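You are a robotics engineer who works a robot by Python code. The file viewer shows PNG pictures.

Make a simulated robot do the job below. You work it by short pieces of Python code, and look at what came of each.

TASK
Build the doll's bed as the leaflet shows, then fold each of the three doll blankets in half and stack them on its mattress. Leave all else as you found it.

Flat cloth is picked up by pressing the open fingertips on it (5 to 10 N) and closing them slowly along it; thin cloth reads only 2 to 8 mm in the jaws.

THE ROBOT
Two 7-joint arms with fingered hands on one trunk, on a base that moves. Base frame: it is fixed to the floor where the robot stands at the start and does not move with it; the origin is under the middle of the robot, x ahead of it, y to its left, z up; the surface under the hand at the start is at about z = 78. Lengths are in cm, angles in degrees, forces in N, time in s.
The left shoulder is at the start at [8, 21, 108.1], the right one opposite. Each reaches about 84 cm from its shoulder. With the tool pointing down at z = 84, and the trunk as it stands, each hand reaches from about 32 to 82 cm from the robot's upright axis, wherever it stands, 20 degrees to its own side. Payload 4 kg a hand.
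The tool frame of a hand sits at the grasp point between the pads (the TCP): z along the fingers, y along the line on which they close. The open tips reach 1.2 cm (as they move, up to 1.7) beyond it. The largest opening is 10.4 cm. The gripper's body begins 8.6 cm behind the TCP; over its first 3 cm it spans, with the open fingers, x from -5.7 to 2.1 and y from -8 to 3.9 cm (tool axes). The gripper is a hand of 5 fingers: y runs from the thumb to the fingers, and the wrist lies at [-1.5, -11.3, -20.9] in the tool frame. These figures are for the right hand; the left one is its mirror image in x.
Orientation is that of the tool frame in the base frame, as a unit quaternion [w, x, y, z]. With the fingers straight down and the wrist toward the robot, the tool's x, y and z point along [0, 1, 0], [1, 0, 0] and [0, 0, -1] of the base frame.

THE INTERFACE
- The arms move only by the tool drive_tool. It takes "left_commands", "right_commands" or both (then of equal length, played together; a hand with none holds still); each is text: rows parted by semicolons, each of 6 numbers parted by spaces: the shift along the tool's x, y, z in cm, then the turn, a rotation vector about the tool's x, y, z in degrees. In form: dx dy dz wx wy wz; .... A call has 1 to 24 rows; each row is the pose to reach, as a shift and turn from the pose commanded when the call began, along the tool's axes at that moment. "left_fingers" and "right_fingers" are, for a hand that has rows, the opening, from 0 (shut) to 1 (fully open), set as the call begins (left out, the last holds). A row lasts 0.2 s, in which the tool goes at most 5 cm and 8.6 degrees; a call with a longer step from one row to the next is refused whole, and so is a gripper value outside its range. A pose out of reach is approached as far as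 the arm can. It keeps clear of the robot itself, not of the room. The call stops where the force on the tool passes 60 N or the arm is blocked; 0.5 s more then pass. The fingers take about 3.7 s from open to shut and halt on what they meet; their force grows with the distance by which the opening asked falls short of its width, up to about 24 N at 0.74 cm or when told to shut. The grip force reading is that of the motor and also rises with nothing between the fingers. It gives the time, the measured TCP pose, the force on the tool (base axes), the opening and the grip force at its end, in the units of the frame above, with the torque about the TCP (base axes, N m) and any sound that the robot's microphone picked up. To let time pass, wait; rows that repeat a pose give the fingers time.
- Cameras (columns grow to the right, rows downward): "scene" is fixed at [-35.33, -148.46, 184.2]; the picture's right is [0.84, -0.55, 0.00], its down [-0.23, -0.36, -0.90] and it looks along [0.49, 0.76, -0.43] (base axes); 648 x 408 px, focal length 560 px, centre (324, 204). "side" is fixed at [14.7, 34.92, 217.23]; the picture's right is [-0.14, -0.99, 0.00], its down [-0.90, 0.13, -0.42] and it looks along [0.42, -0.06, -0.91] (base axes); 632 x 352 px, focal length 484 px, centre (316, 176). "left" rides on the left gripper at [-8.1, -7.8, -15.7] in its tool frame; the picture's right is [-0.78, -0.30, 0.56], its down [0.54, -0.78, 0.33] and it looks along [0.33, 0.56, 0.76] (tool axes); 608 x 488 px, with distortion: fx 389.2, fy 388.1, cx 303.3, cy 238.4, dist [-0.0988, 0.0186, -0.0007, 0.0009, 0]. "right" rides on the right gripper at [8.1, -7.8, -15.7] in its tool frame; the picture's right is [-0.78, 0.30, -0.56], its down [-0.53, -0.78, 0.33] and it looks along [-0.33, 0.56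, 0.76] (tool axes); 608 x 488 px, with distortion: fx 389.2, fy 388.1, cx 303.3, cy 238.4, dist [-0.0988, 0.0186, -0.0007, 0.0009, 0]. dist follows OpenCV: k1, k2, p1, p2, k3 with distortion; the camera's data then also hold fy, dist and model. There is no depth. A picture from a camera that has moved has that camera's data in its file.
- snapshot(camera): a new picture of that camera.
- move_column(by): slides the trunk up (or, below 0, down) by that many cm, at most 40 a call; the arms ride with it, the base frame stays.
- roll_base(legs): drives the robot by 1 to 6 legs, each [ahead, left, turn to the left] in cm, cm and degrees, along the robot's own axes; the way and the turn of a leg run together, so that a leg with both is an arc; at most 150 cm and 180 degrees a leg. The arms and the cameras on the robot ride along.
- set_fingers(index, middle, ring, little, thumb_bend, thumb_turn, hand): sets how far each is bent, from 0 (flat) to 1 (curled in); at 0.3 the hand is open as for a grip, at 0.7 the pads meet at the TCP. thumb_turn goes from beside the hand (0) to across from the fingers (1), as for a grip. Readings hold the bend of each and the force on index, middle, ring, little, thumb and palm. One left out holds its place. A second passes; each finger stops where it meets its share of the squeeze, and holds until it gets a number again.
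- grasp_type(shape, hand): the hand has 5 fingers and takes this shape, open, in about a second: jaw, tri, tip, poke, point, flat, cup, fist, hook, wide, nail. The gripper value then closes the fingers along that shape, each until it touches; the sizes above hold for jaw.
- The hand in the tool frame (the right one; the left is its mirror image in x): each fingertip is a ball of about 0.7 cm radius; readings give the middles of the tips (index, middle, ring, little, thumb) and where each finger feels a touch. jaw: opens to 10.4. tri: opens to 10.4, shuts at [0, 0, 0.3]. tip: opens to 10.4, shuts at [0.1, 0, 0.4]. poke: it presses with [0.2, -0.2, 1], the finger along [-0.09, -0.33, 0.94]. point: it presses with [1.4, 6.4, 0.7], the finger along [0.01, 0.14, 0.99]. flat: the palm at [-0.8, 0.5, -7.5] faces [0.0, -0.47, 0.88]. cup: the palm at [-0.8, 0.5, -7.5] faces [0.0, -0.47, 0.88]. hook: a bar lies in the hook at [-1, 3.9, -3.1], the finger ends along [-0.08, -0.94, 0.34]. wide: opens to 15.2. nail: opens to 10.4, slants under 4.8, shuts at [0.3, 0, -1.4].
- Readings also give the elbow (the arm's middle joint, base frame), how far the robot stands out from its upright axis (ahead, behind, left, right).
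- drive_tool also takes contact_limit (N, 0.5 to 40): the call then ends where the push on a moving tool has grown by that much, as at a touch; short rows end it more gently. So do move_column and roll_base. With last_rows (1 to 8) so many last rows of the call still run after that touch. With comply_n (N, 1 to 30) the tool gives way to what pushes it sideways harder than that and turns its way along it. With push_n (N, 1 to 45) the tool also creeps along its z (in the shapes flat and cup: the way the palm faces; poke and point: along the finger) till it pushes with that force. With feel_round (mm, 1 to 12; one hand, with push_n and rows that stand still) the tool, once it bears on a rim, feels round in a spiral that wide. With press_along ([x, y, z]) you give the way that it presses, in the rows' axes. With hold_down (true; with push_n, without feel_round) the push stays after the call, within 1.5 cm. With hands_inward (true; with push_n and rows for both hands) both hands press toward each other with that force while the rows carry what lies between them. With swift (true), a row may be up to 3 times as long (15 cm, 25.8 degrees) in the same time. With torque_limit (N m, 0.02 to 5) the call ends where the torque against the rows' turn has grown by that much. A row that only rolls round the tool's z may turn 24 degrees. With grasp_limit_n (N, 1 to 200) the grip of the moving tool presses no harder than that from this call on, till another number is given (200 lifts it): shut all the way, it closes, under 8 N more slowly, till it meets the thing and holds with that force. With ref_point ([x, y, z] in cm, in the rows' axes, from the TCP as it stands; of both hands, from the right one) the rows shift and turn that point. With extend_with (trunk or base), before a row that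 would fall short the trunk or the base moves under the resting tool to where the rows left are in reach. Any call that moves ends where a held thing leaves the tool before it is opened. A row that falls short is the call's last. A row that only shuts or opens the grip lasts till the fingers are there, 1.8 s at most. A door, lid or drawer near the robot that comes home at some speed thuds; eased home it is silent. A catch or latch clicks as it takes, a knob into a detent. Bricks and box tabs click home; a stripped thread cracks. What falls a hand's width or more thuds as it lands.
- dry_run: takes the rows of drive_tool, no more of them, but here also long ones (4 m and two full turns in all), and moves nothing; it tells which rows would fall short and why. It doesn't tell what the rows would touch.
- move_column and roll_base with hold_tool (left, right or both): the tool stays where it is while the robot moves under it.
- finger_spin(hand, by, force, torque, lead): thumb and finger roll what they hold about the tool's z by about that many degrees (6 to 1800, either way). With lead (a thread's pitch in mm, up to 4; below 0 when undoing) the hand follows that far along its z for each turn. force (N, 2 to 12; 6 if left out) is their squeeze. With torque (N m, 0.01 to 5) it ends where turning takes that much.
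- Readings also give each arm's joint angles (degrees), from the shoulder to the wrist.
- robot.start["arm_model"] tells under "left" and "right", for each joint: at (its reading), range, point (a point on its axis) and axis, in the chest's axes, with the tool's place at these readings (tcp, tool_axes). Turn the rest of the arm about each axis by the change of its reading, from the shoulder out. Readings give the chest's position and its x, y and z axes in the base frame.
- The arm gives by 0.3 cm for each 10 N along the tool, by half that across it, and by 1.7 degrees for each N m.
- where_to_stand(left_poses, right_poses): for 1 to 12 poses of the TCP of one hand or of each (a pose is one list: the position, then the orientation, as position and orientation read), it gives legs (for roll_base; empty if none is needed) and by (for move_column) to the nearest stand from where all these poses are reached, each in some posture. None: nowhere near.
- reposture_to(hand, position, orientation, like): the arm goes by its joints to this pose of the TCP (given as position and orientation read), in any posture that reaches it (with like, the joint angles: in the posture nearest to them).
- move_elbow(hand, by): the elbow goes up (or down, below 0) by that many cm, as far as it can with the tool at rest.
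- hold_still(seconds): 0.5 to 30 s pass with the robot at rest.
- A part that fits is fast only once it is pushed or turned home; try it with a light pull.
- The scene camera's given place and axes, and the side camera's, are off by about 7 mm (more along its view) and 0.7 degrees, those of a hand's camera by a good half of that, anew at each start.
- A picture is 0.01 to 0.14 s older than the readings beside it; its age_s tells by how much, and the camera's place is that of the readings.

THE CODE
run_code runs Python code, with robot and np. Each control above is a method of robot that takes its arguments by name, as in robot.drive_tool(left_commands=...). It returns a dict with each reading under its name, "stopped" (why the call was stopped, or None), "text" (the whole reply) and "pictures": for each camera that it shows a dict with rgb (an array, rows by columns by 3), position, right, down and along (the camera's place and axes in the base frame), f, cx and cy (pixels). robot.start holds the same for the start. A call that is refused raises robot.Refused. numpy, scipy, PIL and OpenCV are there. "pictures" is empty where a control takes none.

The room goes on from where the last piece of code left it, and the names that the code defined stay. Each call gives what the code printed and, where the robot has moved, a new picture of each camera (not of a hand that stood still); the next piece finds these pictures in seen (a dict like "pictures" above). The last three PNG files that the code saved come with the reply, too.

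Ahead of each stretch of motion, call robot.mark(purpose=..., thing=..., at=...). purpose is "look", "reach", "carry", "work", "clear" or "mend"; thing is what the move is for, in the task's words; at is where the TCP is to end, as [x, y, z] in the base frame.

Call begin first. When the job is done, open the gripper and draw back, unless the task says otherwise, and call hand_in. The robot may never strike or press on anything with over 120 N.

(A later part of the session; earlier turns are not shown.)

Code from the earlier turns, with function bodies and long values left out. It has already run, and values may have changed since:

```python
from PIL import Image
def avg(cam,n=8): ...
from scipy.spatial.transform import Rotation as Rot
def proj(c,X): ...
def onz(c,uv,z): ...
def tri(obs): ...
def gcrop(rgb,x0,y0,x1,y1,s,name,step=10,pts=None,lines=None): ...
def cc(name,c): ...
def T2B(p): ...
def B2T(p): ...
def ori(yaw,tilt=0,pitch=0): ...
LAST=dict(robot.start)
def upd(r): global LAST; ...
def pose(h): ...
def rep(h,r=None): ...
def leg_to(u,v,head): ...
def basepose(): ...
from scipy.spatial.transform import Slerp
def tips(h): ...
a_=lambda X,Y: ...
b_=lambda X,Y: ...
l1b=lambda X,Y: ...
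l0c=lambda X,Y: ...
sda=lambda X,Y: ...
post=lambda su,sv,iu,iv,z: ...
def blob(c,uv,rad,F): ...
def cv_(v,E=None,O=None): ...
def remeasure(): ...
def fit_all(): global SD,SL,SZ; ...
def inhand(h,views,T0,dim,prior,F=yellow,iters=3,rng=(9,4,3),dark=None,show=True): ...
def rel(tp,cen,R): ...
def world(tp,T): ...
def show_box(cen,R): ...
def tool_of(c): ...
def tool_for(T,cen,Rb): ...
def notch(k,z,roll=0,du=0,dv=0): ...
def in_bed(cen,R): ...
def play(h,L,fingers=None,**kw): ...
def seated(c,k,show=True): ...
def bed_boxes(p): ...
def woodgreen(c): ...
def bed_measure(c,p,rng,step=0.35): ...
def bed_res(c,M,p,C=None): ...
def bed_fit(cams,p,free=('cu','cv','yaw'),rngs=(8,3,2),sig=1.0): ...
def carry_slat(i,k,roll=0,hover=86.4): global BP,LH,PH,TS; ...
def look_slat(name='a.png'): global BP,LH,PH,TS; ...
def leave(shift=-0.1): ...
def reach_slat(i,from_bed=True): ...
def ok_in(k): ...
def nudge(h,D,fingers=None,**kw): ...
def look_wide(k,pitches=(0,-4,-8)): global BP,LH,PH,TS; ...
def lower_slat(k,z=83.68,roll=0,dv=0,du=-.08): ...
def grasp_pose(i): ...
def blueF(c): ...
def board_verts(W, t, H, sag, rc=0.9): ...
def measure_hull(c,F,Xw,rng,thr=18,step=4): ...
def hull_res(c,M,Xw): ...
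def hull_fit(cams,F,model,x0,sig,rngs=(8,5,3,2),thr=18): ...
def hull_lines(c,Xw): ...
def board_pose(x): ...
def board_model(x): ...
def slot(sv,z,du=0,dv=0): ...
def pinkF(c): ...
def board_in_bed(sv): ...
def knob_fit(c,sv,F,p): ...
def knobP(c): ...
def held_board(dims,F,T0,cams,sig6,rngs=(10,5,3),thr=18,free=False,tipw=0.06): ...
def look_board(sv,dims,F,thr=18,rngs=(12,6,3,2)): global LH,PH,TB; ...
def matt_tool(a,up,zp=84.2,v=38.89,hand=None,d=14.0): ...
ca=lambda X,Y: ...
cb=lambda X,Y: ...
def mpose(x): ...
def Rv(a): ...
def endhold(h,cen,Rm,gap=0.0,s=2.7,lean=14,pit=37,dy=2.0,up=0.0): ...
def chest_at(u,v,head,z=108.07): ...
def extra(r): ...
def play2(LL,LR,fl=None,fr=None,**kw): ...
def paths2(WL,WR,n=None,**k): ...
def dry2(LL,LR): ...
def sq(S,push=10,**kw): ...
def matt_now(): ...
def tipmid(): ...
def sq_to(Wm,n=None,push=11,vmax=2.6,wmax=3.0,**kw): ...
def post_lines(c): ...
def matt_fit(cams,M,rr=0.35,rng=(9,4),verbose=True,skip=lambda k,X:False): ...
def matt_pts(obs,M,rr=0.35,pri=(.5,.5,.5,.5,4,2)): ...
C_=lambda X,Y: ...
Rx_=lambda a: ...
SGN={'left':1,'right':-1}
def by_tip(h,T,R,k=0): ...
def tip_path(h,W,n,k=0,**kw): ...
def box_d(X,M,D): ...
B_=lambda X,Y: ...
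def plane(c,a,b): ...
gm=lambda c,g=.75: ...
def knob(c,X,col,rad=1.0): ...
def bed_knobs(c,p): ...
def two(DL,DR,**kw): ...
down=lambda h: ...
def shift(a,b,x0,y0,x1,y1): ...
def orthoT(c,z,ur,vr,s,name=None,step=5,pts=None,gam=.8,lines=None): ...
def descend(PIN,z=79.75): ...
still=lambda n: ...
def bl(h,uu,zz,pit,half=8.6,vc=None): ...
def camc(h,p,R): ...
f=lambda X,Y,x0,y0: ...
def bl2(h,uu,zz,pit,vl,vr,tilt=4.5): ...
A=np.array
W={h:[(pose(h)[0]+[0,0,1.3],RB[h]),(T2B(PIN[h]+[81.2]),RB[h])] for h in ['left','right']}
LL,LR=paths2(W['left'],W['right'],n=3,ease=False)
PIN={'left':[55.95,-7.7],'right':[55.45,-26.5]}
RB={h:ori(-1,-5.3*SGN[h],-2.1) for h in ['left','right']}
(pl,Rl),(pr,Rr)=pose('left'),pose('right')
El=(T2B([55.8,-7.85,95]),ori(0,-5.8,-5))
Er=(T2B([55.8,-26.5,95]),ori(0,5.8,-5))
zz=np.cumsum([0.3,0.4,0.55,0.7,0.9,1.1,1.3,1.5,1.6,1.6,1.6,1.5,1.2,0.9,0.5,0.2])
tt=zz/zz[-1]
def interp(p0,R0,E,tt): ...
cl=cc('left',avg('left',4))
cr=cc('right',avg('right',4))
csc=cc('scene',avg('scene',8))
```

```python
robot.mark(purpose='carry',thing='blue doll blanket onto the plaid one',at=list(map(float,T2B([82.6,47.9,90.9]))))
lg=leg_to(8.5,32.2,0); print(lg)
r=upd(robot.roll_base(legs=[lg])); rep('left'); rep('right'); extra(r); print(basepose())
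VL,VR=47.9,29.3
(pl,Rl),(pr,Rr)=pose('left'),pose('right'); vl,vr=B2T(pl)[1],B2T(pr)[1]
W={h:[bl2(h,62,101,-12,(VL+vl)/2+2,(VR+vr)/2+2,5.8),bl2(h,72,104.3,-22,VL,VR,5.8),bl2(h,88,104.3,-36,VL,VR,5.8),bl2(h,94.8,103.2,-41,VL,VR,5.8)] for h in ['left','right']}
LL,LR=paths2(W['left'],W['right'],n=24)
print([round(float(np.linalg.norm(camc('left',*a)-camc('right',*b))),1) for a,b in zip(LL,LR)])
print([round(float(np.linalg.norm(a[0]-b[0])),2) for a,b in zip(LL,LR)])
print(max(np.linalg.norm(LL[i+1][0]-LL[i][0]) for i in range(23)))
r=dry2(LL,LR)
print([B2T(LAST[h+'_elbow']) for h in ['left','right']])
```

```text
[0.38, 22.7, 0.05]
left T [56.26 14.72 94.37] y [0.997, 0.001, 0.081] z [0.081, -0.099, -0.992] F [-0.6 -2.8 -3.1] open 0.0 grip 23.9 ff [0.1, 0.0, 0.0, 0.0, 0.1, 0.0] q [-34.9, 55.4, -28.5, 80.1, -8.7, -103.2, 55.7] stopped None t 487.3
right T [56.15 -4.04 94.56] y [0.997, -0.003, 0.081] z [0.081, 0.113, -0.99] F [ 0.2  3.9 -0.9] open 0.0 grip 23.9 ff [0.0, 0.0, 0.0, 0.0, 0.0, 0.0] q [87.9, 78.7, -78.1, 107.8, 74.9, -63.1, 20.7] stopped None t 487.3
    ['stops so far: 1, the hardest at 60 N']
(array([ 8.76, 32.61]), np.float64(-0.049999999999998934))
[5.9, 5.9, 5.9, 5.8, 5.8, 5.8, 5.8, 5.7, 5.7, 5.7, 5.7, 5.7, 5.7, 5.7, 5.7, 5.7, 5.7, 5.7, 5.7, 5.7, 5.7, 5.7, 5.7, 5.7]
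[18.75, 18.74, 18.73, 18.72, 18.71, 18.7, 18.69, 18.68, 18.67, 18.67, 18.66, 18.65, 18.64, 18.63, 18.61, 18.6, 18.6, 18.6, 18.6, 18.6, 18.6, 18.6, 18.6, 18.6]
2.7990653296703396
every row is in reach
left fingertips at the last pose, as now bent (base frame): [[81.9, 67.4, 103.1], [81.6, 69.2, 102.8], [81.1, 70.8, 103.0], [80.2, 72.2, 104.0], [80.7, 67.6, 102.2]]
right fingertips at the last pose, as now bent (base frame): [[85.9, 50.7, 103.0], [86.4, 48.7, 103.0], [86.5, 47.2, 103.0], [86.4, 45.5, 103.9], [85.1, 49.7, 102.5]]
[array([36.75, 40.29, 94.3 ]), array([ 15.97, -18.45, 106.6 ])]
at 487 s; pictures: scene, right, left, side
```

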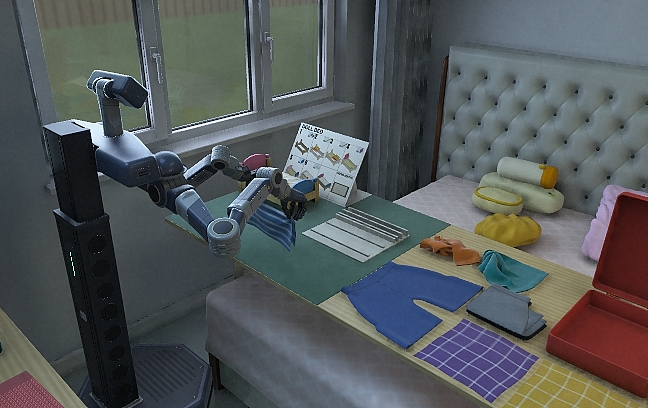

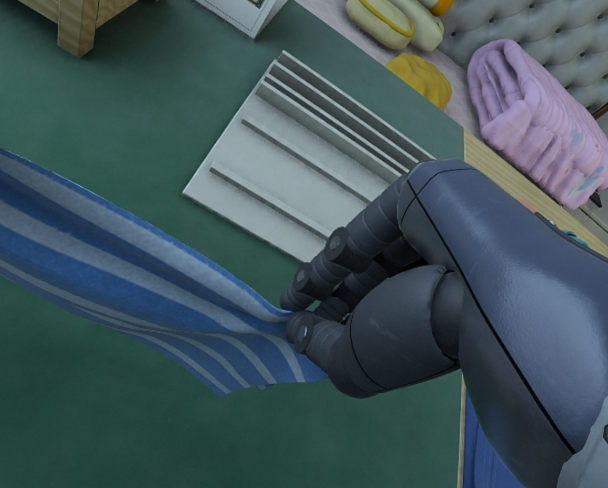

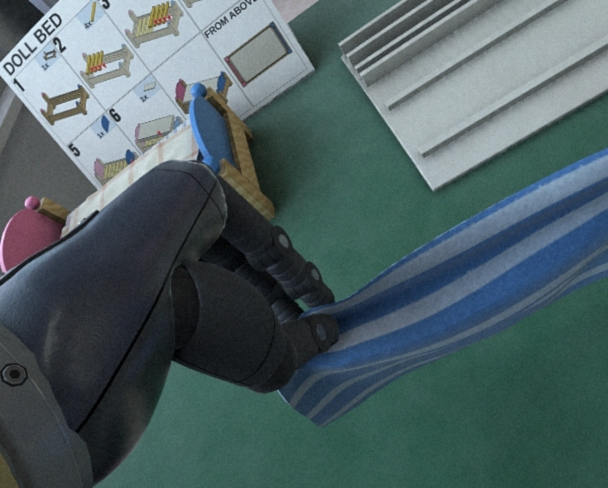

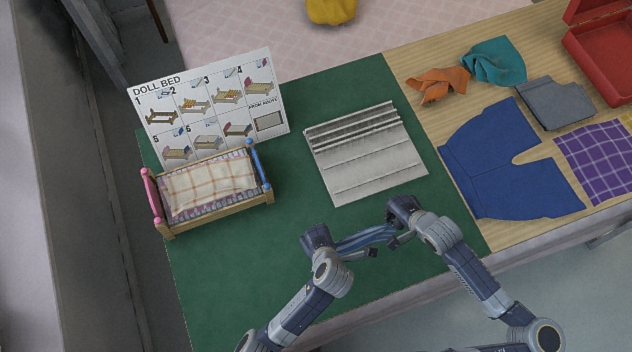

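```python
VL,VR=47.85,29.35
vc1=((VL+vl)/2+(VR+vr)/2)/2+2
W={h:[bl2(h,62,101,-12,vc1+9.25,vc1-9.25,5.8),bl2(h,72,104.3,-22,VL,VR,5.8),bl2(h,88,104.3,-36,VL,VR,5.8),bl2(h,94.8,103.2,-41,VL,VR,5.8)] for h in ['left','right']}
LL,LR=paths2(W['left'],W['right'],n=24)
r=play2(LL,LR)
for h in ['left','right']: print(h,LAST[h+'_fingertips'],B2T(LAST[h+'_elbow']))
cl=cc('left',avg('left',4)); cr=cc('right',avg('right',4))
Image.fromarray(np.hstack([gm(cl)[150:488,200:608],gm(cr)[150:488,0:408]])).resize((1632,676),Image.BICUBIC).save('a.png')
csc=cc('scene',avg('scene',8)); gcrop(gm(csc),220,110,340,220,9,'b.png',step=10)
cs=cc('side',avg('side',6)); orthoT(cs,90,(74,106),(20,60),26,'c.png')
```

```text
left T [ 94.79  47.95 103.28] y [0.757, 0.003, 0.654] z [0.651, -0.1, -0.753] F [-0.1 -0.9 -2.6] open 0.0 grip 24.3 ff [0.0, 0.1, 0.0, 0.0, 0.1, 0.0] q [2.0, 70.5, -11.4, 37.8, 9.8, -29.4, 5.9] stopped None t 494.1
right T [ 94.75  29.48 103.25] y [0.754, 0.005, 0.657] z [0.654, 0.101, -0.75] F [0.3 2.1 1.8] open 0.0 grip 24.3 ff [0.0, 0.1, 0.0, 0.1, 0.1, 0.0] q [-1.2, 87.6, -84.4, 27.7, 21.4, -26.5, 69.1] stopped None t 494.1
    ['stops so far: 1, the hardest at 60 N']
left [[-0.64, -0.1, 0.27], [1.21, -0.09, 0.36], [2.8, -0.1, -0.06], [4.18, 0.21, -1.29], [-0.15, -1.43, 0.26]] [ 44.4   54.33 100.8 ]
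right [[0.65, 0.14, 0.4], [-0.96, 0.19, 0.35], [-2.8, -0.01, 0.01], [-4.2, 0.24, -1.25], [-0.15, -0.9, 0.12]] [ 46.85   9.65 111.2 ]
at 496 s; pictures: scene, right, left, side, a.png, b.png, c.png
```

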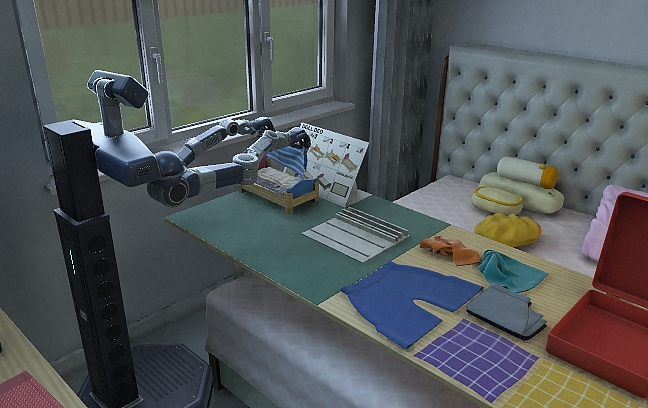

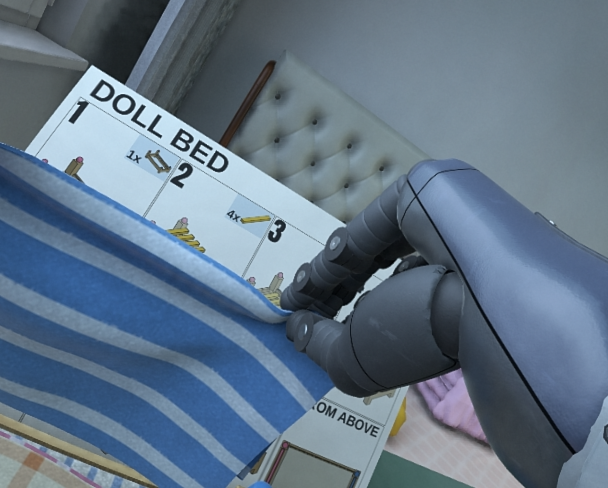

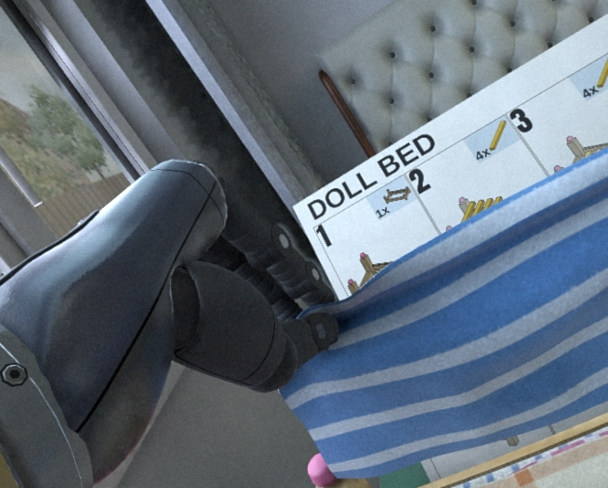

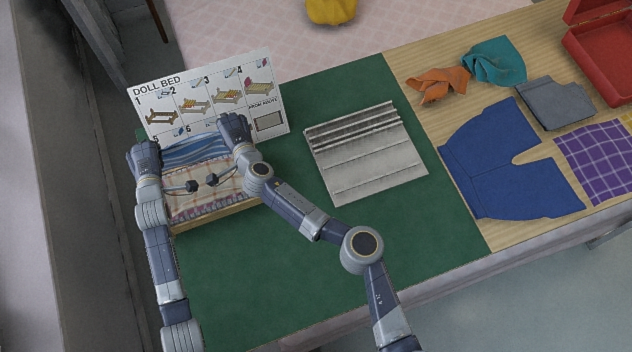

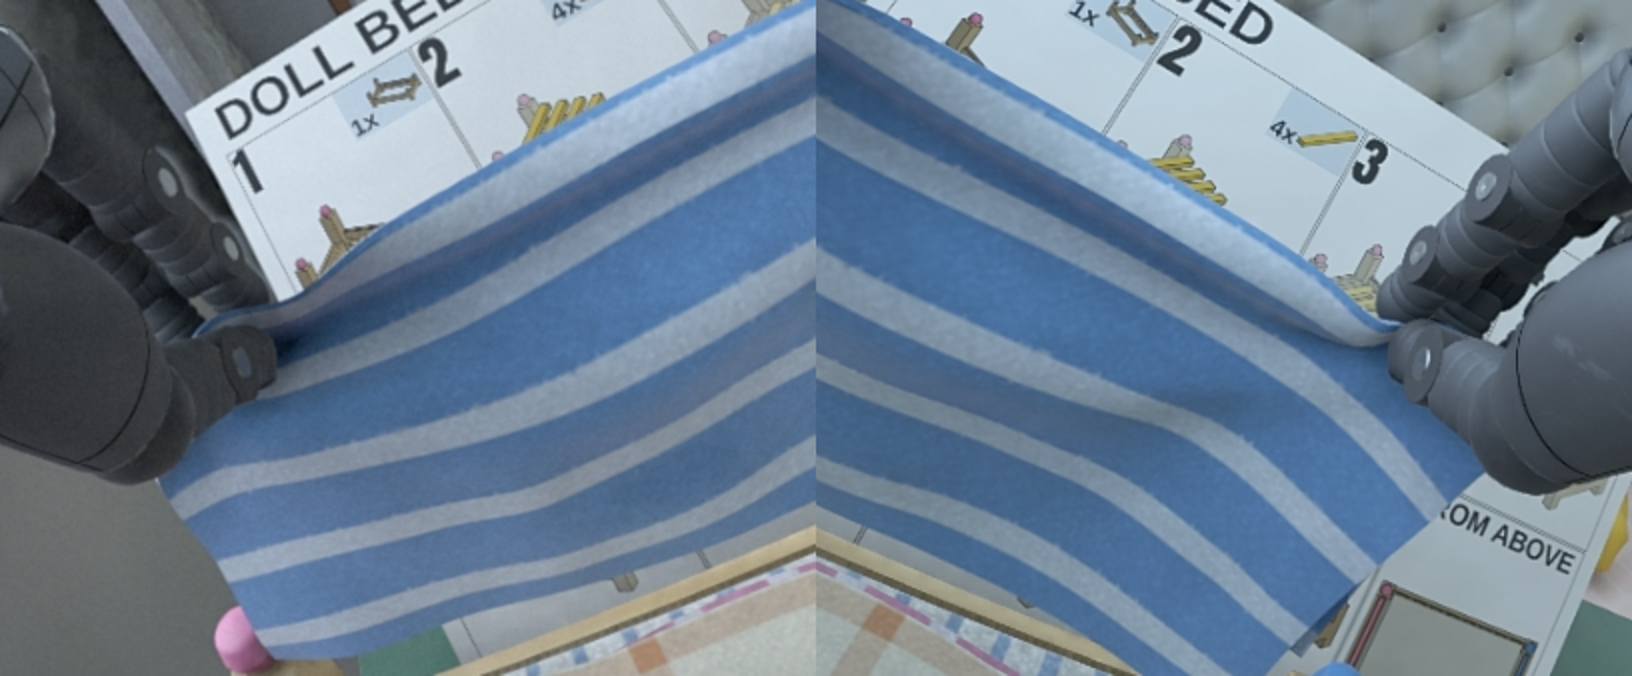

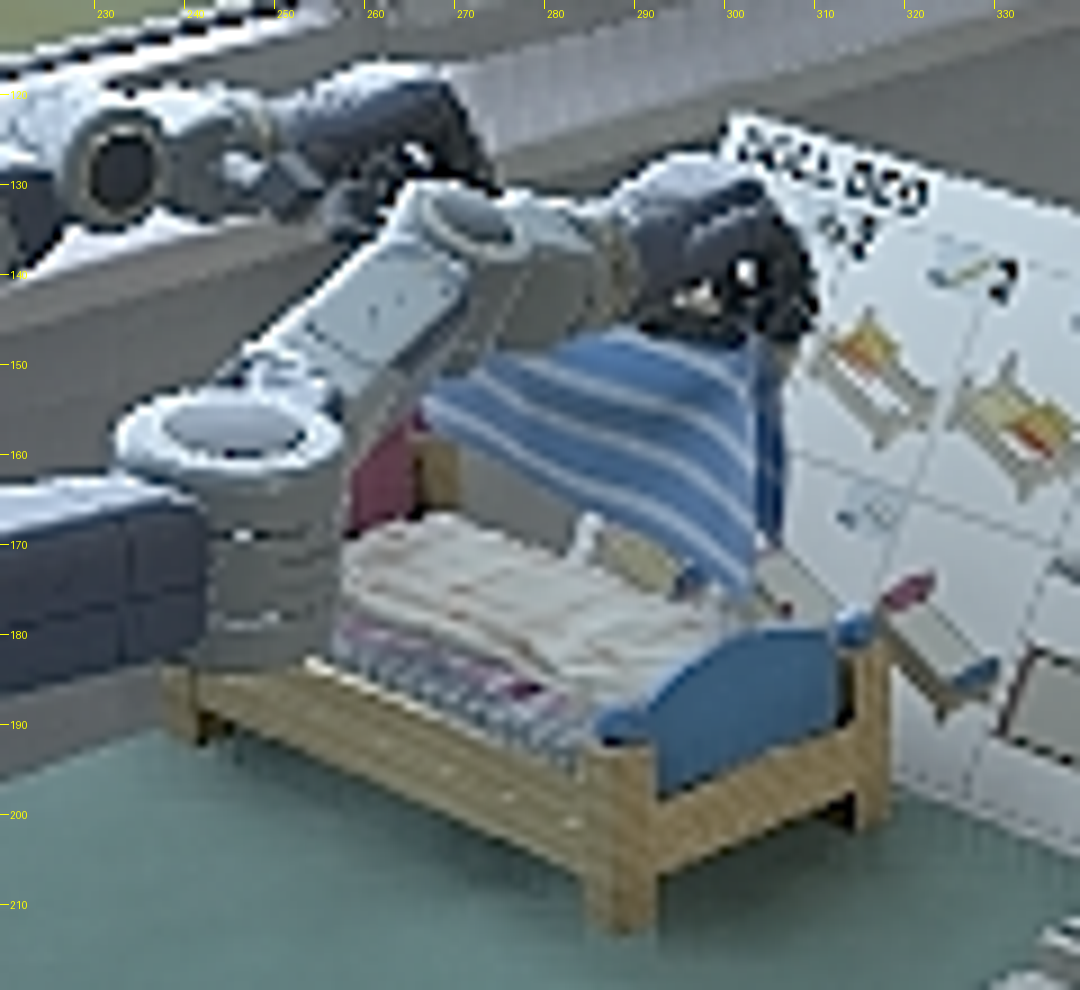

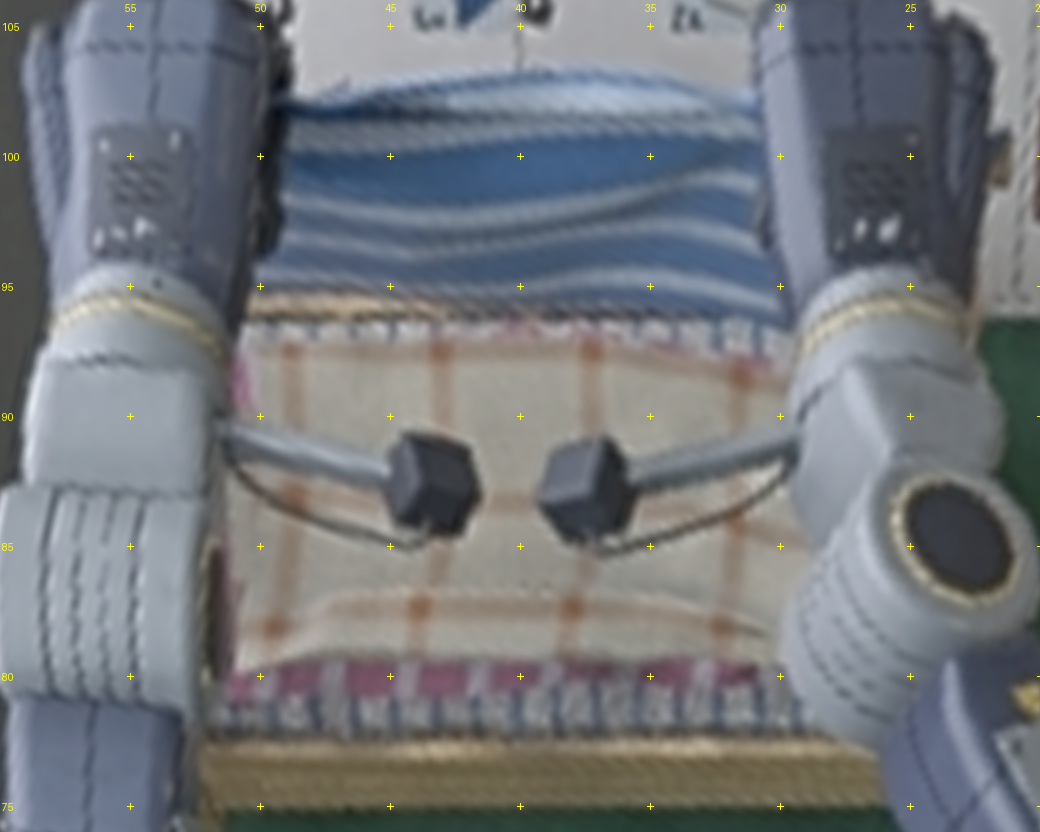

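```python
edgeS=np.array([[94.75,50],[94.5,45],[94.25,40],[94.2,35],[93.6,30]])
pxS=np.array([proj(cs,T2B([a,b,90]))[0] for a,b in edgeS])
for cam,px in [(cl,(335,479)),(cl,(380,477)),(cl,(440,457)),(cl,(520,438)),(cl,(600,404)),(cr,(5,398)),(cr,(80,428)),(cr,(150,477))]:
    best=None
    for z in np.arange(87,97,0.05):
        X=B2T(onz(cam,np.array([px],float),z)[0]); E=np.array([B2T(x) for x in onz(cs,pxS,z)])[::-1]
        d=abs(X[0]-np.interp(X[1],E[:,1],E[:,0]))
        if best is None or d<best[0]: best=(d,X)
    print(px,best[1])
for z in (89,90,91,92): print('near right',B2T(onz(csc,np.array([[302.8,176.2]]),z)[0]),'far right',B2T(onz(csc,np.array([[305.5,170.5]]),z+2)[0]))
X,e=tri([(cr,A([241,476.])),(csc,A([305.5,170.5]))]); print('far right',B2T(X),e)
```

```text
(335, 479) [91.95 51.52 94.9 ]
(380, 477) [93.61 50.3  92.  ]
(440, 457) [93.42 46.57 92.05]
(520, 438) [94.37 42.38 90.  ]
(600, 404) [93.81 37.91 90.75]
(5, 398) [93.12 39.76 92.  ]
(80, 428) [92.65 35.93 92.75]
(150, 477) [93.86 31.21 89.8 ]
near right [94.46 28.66 89.  ] far right [96.6  29.08 91.  ]
near right [92.76 26.93 90.  ] far right [94.84 27.31 92.  ]
near right [91.07 25.2  91.  ] far right [93.09 25.54 93.  ]
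near right [89.37 23.47 92.  ] far right [91.33 23.76 94.  ]
far right [94.12 26.67 92.31] [0.09, 0.09]
at 496 s; pictures: none, as the robot has not moved
```

```python
VL,VR=47.75,29.3
W={h:[bl2(h,95.6,101.9,-41,VL,VR,5.8),bl2(h,95.1,100.0,-42,VL,VR,5.8),bl2(h,90.0,95.9,-45,VL,VR,5.8)] for h in ['left','right']}
LL,LR=paths2(W['left'],W['right'],n=12)
r=dry2(LL,LR)
if 'every row is in reach' in r['text']:
    r=play2(LL,LR)
    cl=cc('left',avg('left',4)); cr=cc('right',avg('right',4))
    Image.fromarray(np.hstack([gm(cl)[100:488,200:608],gm(cr)[100:488,0:408]])).resize((1632,776),Image.BICUBIC).save('a.png')
    csc=cc('scene',avg('scene',8)); gcrop(gm(csc),220,110,340,220,9,'b.png',step=10)
    cs=cc('side',avg('side',6)); orthoT(cs,88,(74,106),(20,60),26,'c.png')
```

```text
every row is in reach
left fingertips at the last pose, as now bent (base frame): [[77.3, 66.1, 95.7], [77.1, 67.9, 95.4], [76.5, 69.5, 95.6], [75.6, 70.9, 96.6], [76.2, 66.3, 94.7]]
right fingertips at the last pose, as now bent (base frame): [[81.3, 49.5, 95.7], [81.7, 47.9, 95.6], [81.9, 46.1, 95.7], [81.7, 44.4, 96.6], [80.6, 48.5, 95.2]]
left T [90.01 47.71 95.87] y [0.705, -0.002, 0.71] z [0.705, -0.106, -0.701] F [-0.7 -2.4 -1.2] open 0.0 grip 24.0 ff [0.0, 0.0, 0.0, 0.0, 0.0, 0.1] q [3.1, 51.1, -10.4, 55.5, 6.2, -23.4, 6.4] stopped None t 502.8
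right T [89.93 29.33 95.86] y [0.707, -0.003, 0.707] z [0.704, 0.099, -0.703] F [-0.3  2.4  1.8] open 0.0 grip 24.5 ff [0.0, 0.1, 0.1, 0.0, 0.0, 0.1] q [8.0, 76.1, -85.9, 47.9, -8.7, -35.5, 94.2] stopped None t 502.8
    ['stops so far: 1, the hardest at 60 N']
at 505 s; pictures: scene, right, left, side, a.png, b.png, c.png
```

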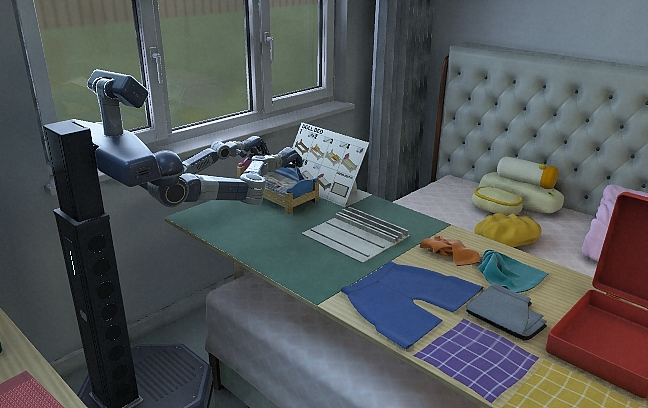

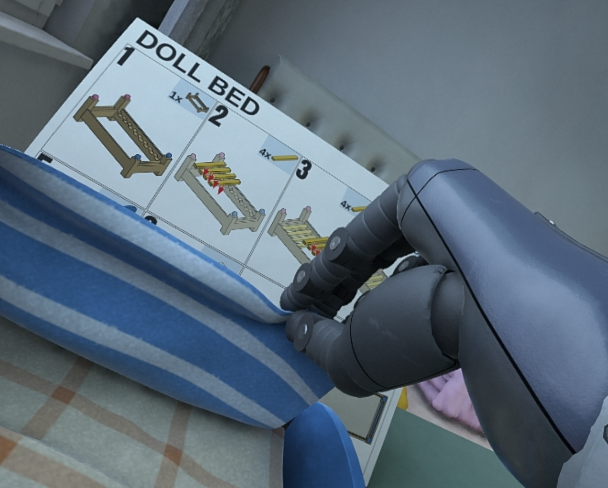

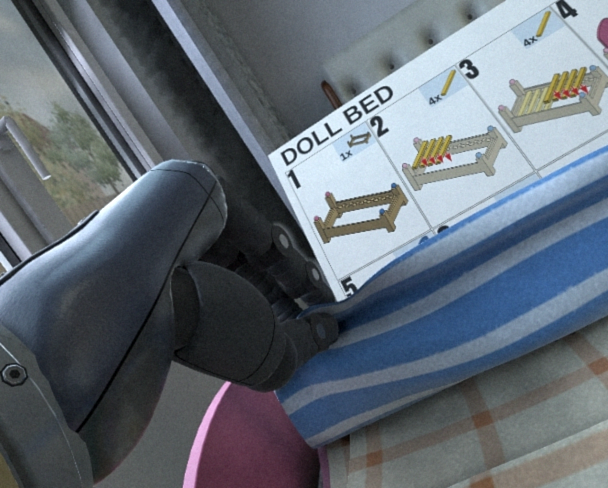

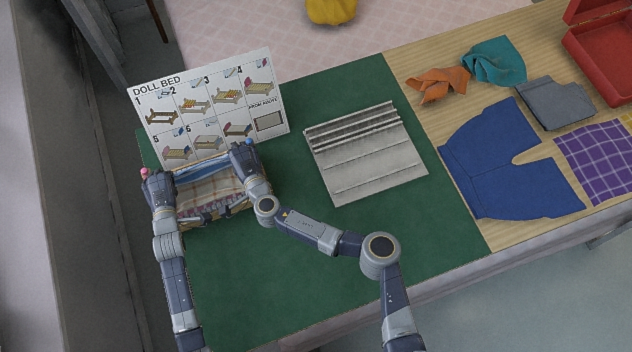

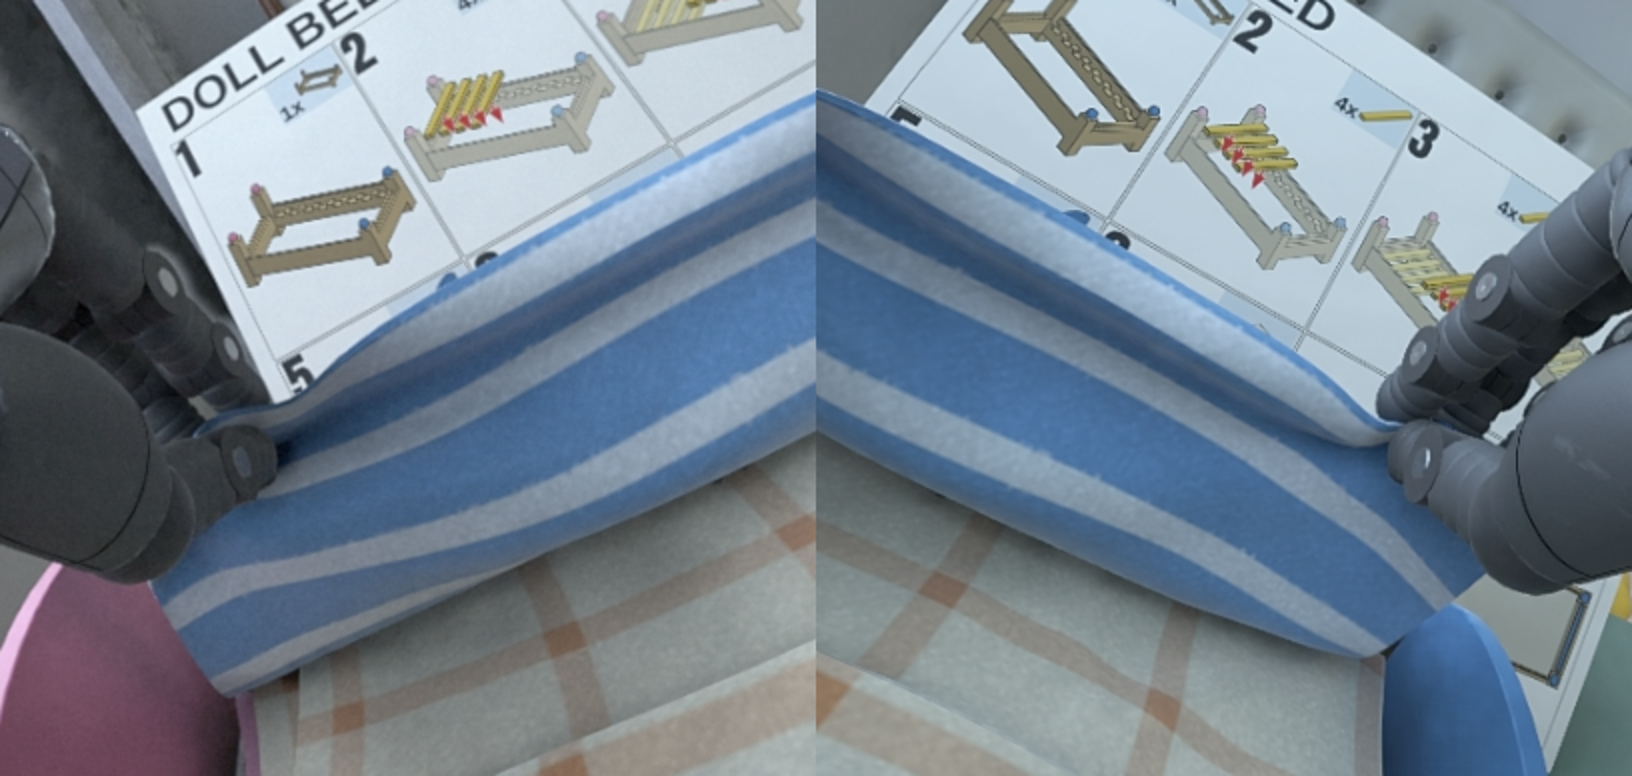

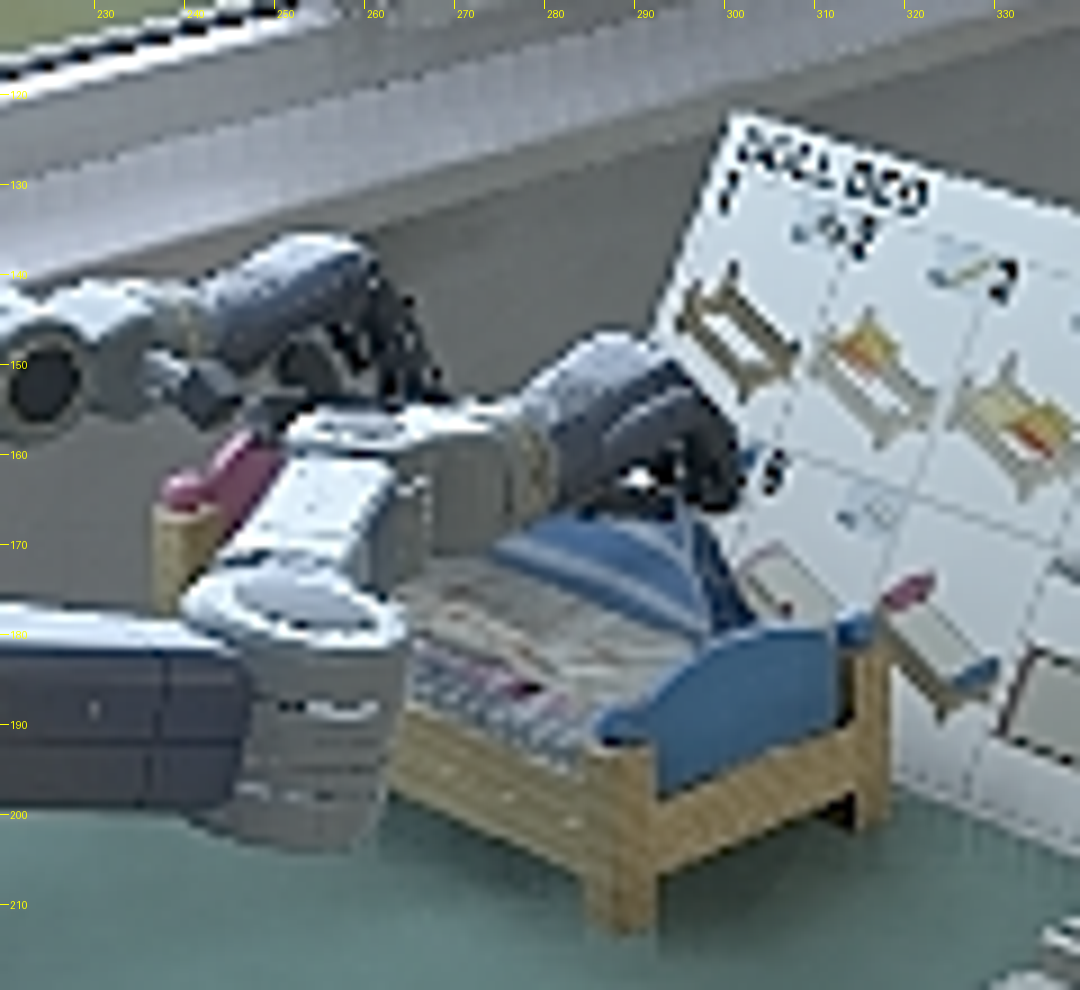

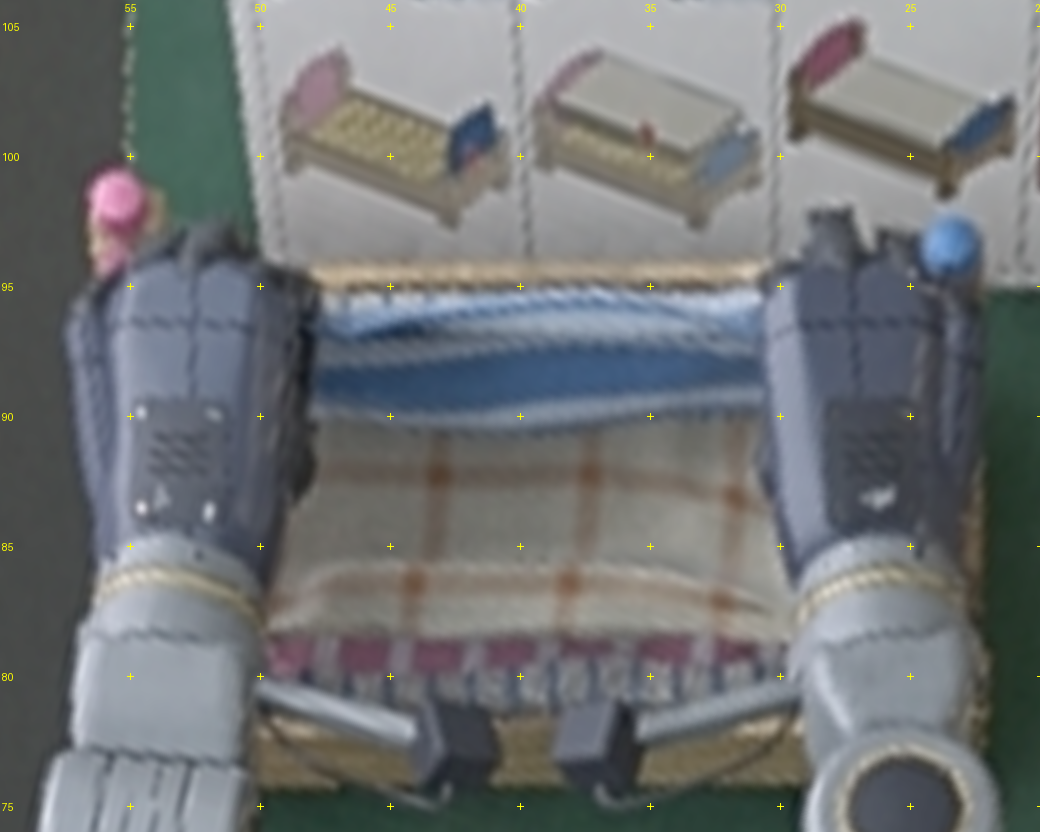

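```python
W={h:[bl2(h,85,92.5,-48,VL,VR,5.8),bl2(h,82.3,90.75,-52,VL,VR,5.8)] for h in ['left','right']}
LL,LR=paths2(W['left'],W['right'],n=10)
r=play2(LL,LR)
print([B2T(LAST[h+'_elbow']) for h in ['left','right']])
cl=cc('left',avg('left',4)); cr=cc('right',avg('right',4))
Image.fromarray(np.hstack([gm(cl)[100:488,200:608],gm(cr)[100:488,0:408]])).resize((1632,776),Image.BICUBIC).save('a.png')
csc=cc('scene',avg('scene',8)); gcrop(gm(csc),220,130,340,220,9,'b.png',step=10)
cs=cc('side',avg('side',6)); orthoT(cs,88.3,(74,102),(20,58),26,'c.png')
```

```text
left T [82.28 47.73 90.72] y [0.616, -0.001, 0.788] z [0.784, -0.095, -0.613] F [-1.7 -1.1  0.6] open 0.0 grip 24.2 ff [0.0, 0.0, 0.0, 0.0, 0.0, 0.0] q [3.1, 30.1, -8.5, 73.5, 0.7, -14.0, 6.8] stopped None t 511.5
right T [82.35 29.24 90.83] y [0.623, -0.001, 0.783] z [0.779, 0.102, -0.619] F [2.4 1.5 2.1] open 0.0 grip 23.9 ff [0.0, 0.1, 0.1, 0.0, 0.0, 0.1] q [17.2, 64.2, -91.1, 66.7, -31.9, -48.1, 107.3] stopped None t 511.5
    ['stops so far: 1, the hardest at 60 N']
[array([30.07, 54.03, 85.9 ]), array([42.02,  1.11, 99.8 ])]
at 513 s; pictures: scene, right, left, side, a.png, b.png, c.png
```

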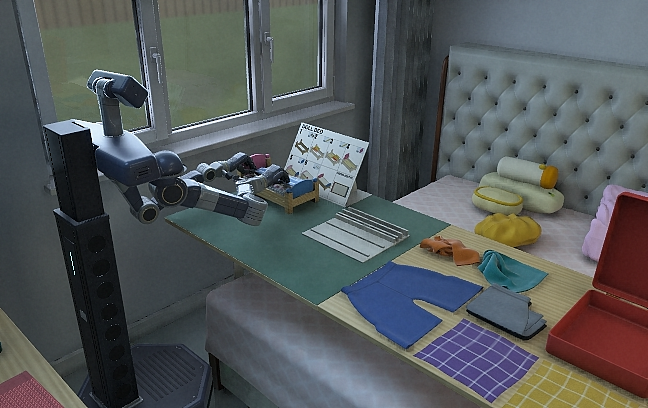

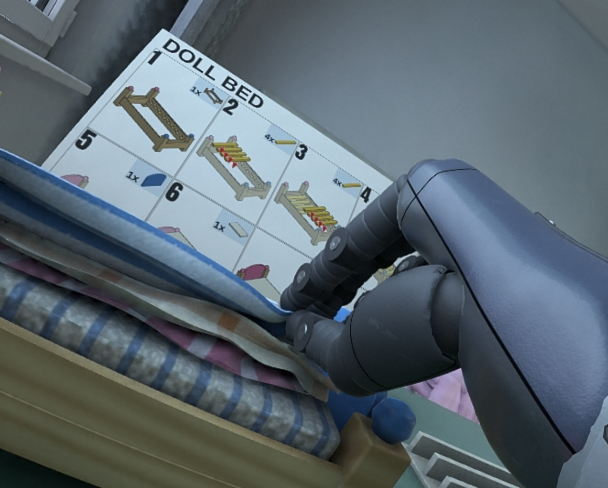

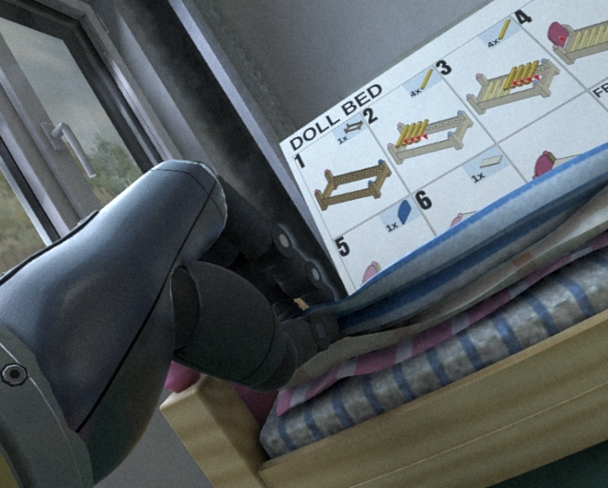

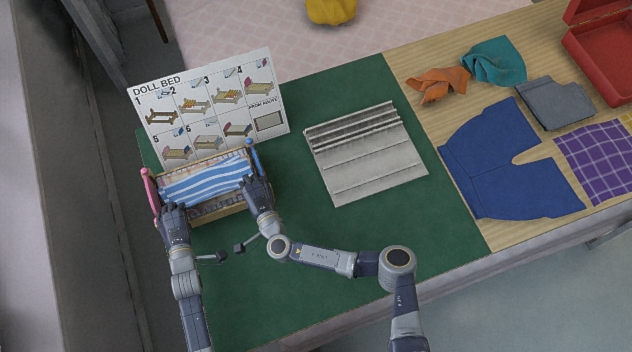

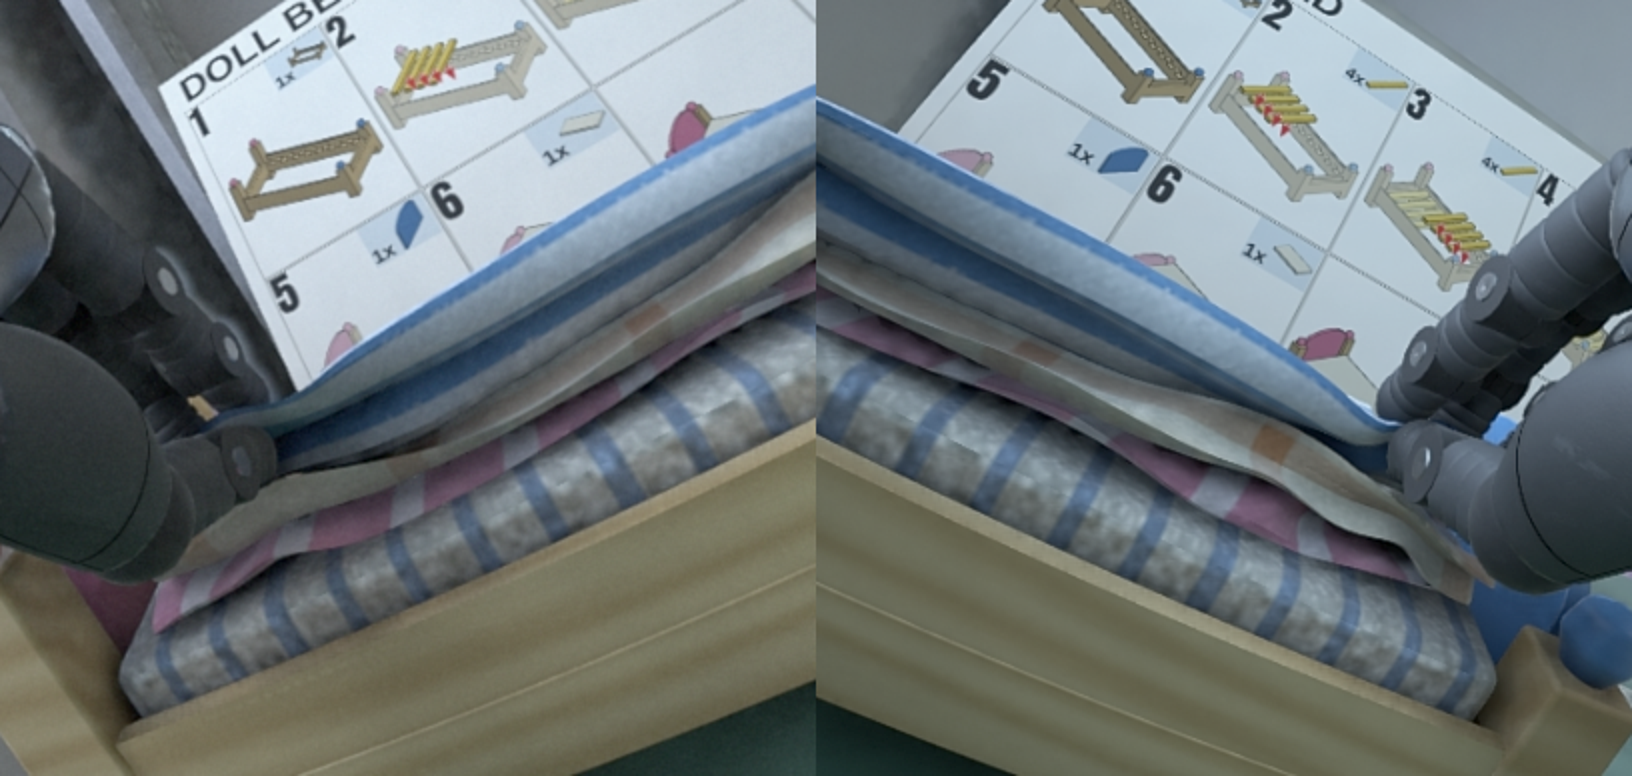

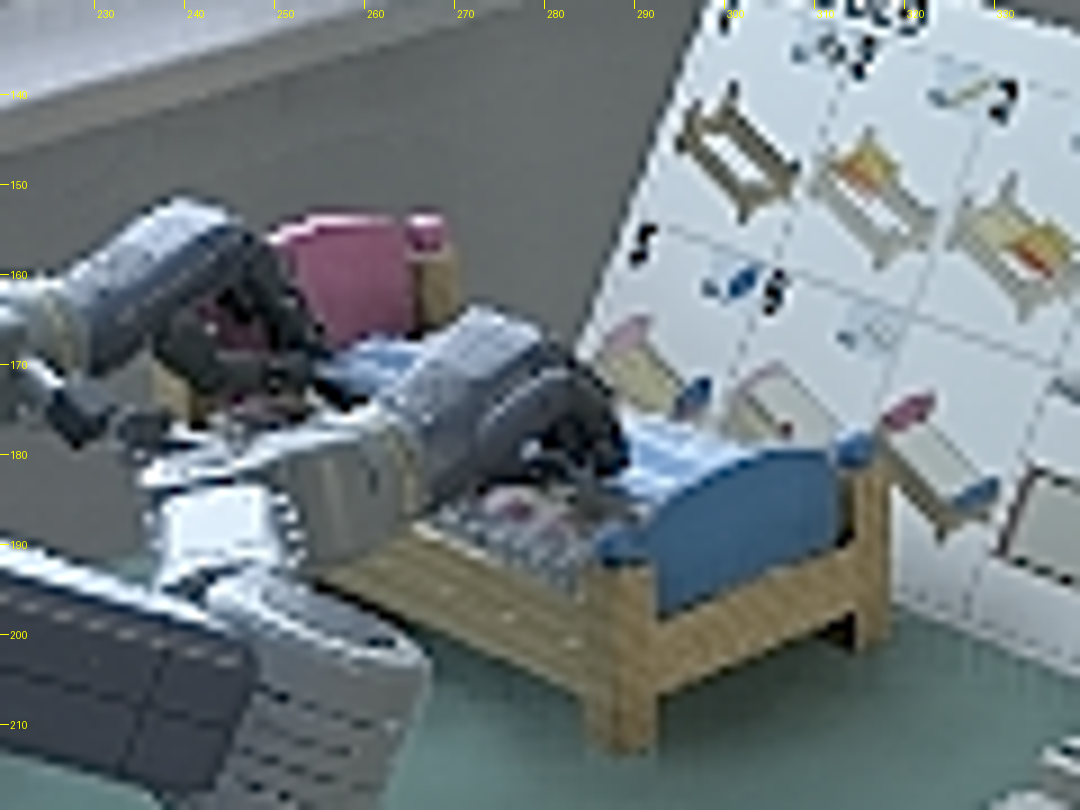

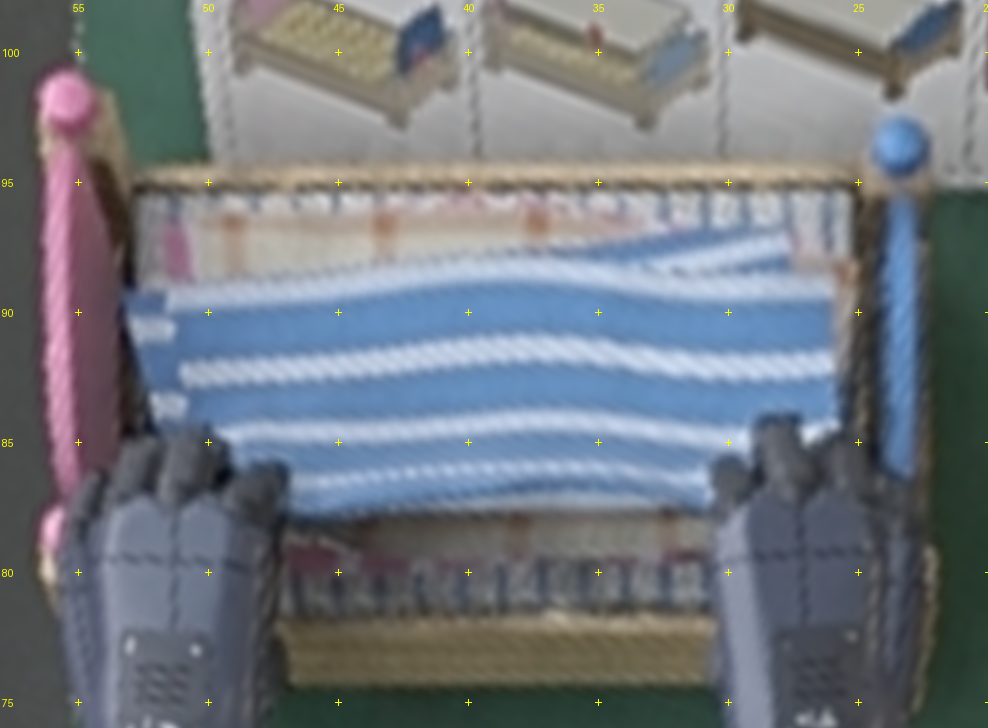

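```python
robot.mark(purpose='clear',thing='blue doll blanket',at=list(map(float,T2B([75.5,47.4,93.3]))))
r=play2(*still(1),0.2,0.2)
DL=[[-.3,0,.2],[-1.2,-.05,.35],[-2.5,-.15,.5],[-4,-.25,.9],[-5.5,-.3,1.7],[-6.5,-.3,2.4]]
DR=[[a,0,c] for a,b,c in DL]
r=two(DL,DR)
cl=cc('left',avg('left',4)); cr=cc('right',avg('right',4))
Image.fromarray(np.hstack([gm(cl)[100:488,200:608],gm(cr)[100:488,0:408]])).resize((1632,776),Image.BICUBIC).save('a.png')
csc=cc('scene',avg('scene',8)); gcrop(gm(csc),220,130,340,220,9,'b.png',step=10)
cs=cc('side',avg('side',8)); orthoT(cs,88.3,(74,102),(20,58),26,'c.png')
```

```text
left T [82.25 47.76 90.73] y [0.616, -0.001, 0.788] z [0.784, -0.095, -0.613] F [-1.9  0.   0.4] open 2.09 grip 0.0 ff [0.0, 0.0, 0.1, 0.1, 0.0, 0.0] q [3.2, 30.0, -8.6, 73.6, 0.8, -14.0, 6.8] stopped None t 514.1
right T [82.34 29.21 90.84] y [0.622, -0.001, 0.783] z [0.779, 0.103, -0.618] F [2.2 0.3 2.4] open 2.12 grip 0.1 ff [0.0, 0.0, 0.1, 0.0, 0.0, 0.0] q [17.2, 64.2, -91.1, 66.8, -31.9, -48.1, 107.3] stopped None t 514.1
    ['stops so far: 1, the hardest at 60 N']
left T [75.75 47.51 93.14] y [0.616, -0.001, 0.788] z [0.784, -0.095, -0.613] F [-1.5 -0.5 -2.9] open 2.09 grip 0.0 ff [0.1, 0.0, 0.1, 0.0, 0.1, 0.0] q [3.3, 20.2, -8.4, 91.9, -0.3, -22.7, 6.4] stopped None t 515.8
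right T [75.82 29.18 93.21] y [0.622, -0.001, 0.783] z [0.779, 0.103, -0.618] F [ 1.3 -0.2  1.2] open 2.09 grip 0.0 ff [0.0, 0.0, 0.0, 0.0, 0.1, 0.1] q [24.6, 62.7, -93.6, 85.3, -29.0, -58.4, 99.3] stopped None t 515.8
    ['stops so far: 1, the hardest at 60 N']
at 516 s; pictures: scene, right, left, side, a.png, b.png, c.png
```

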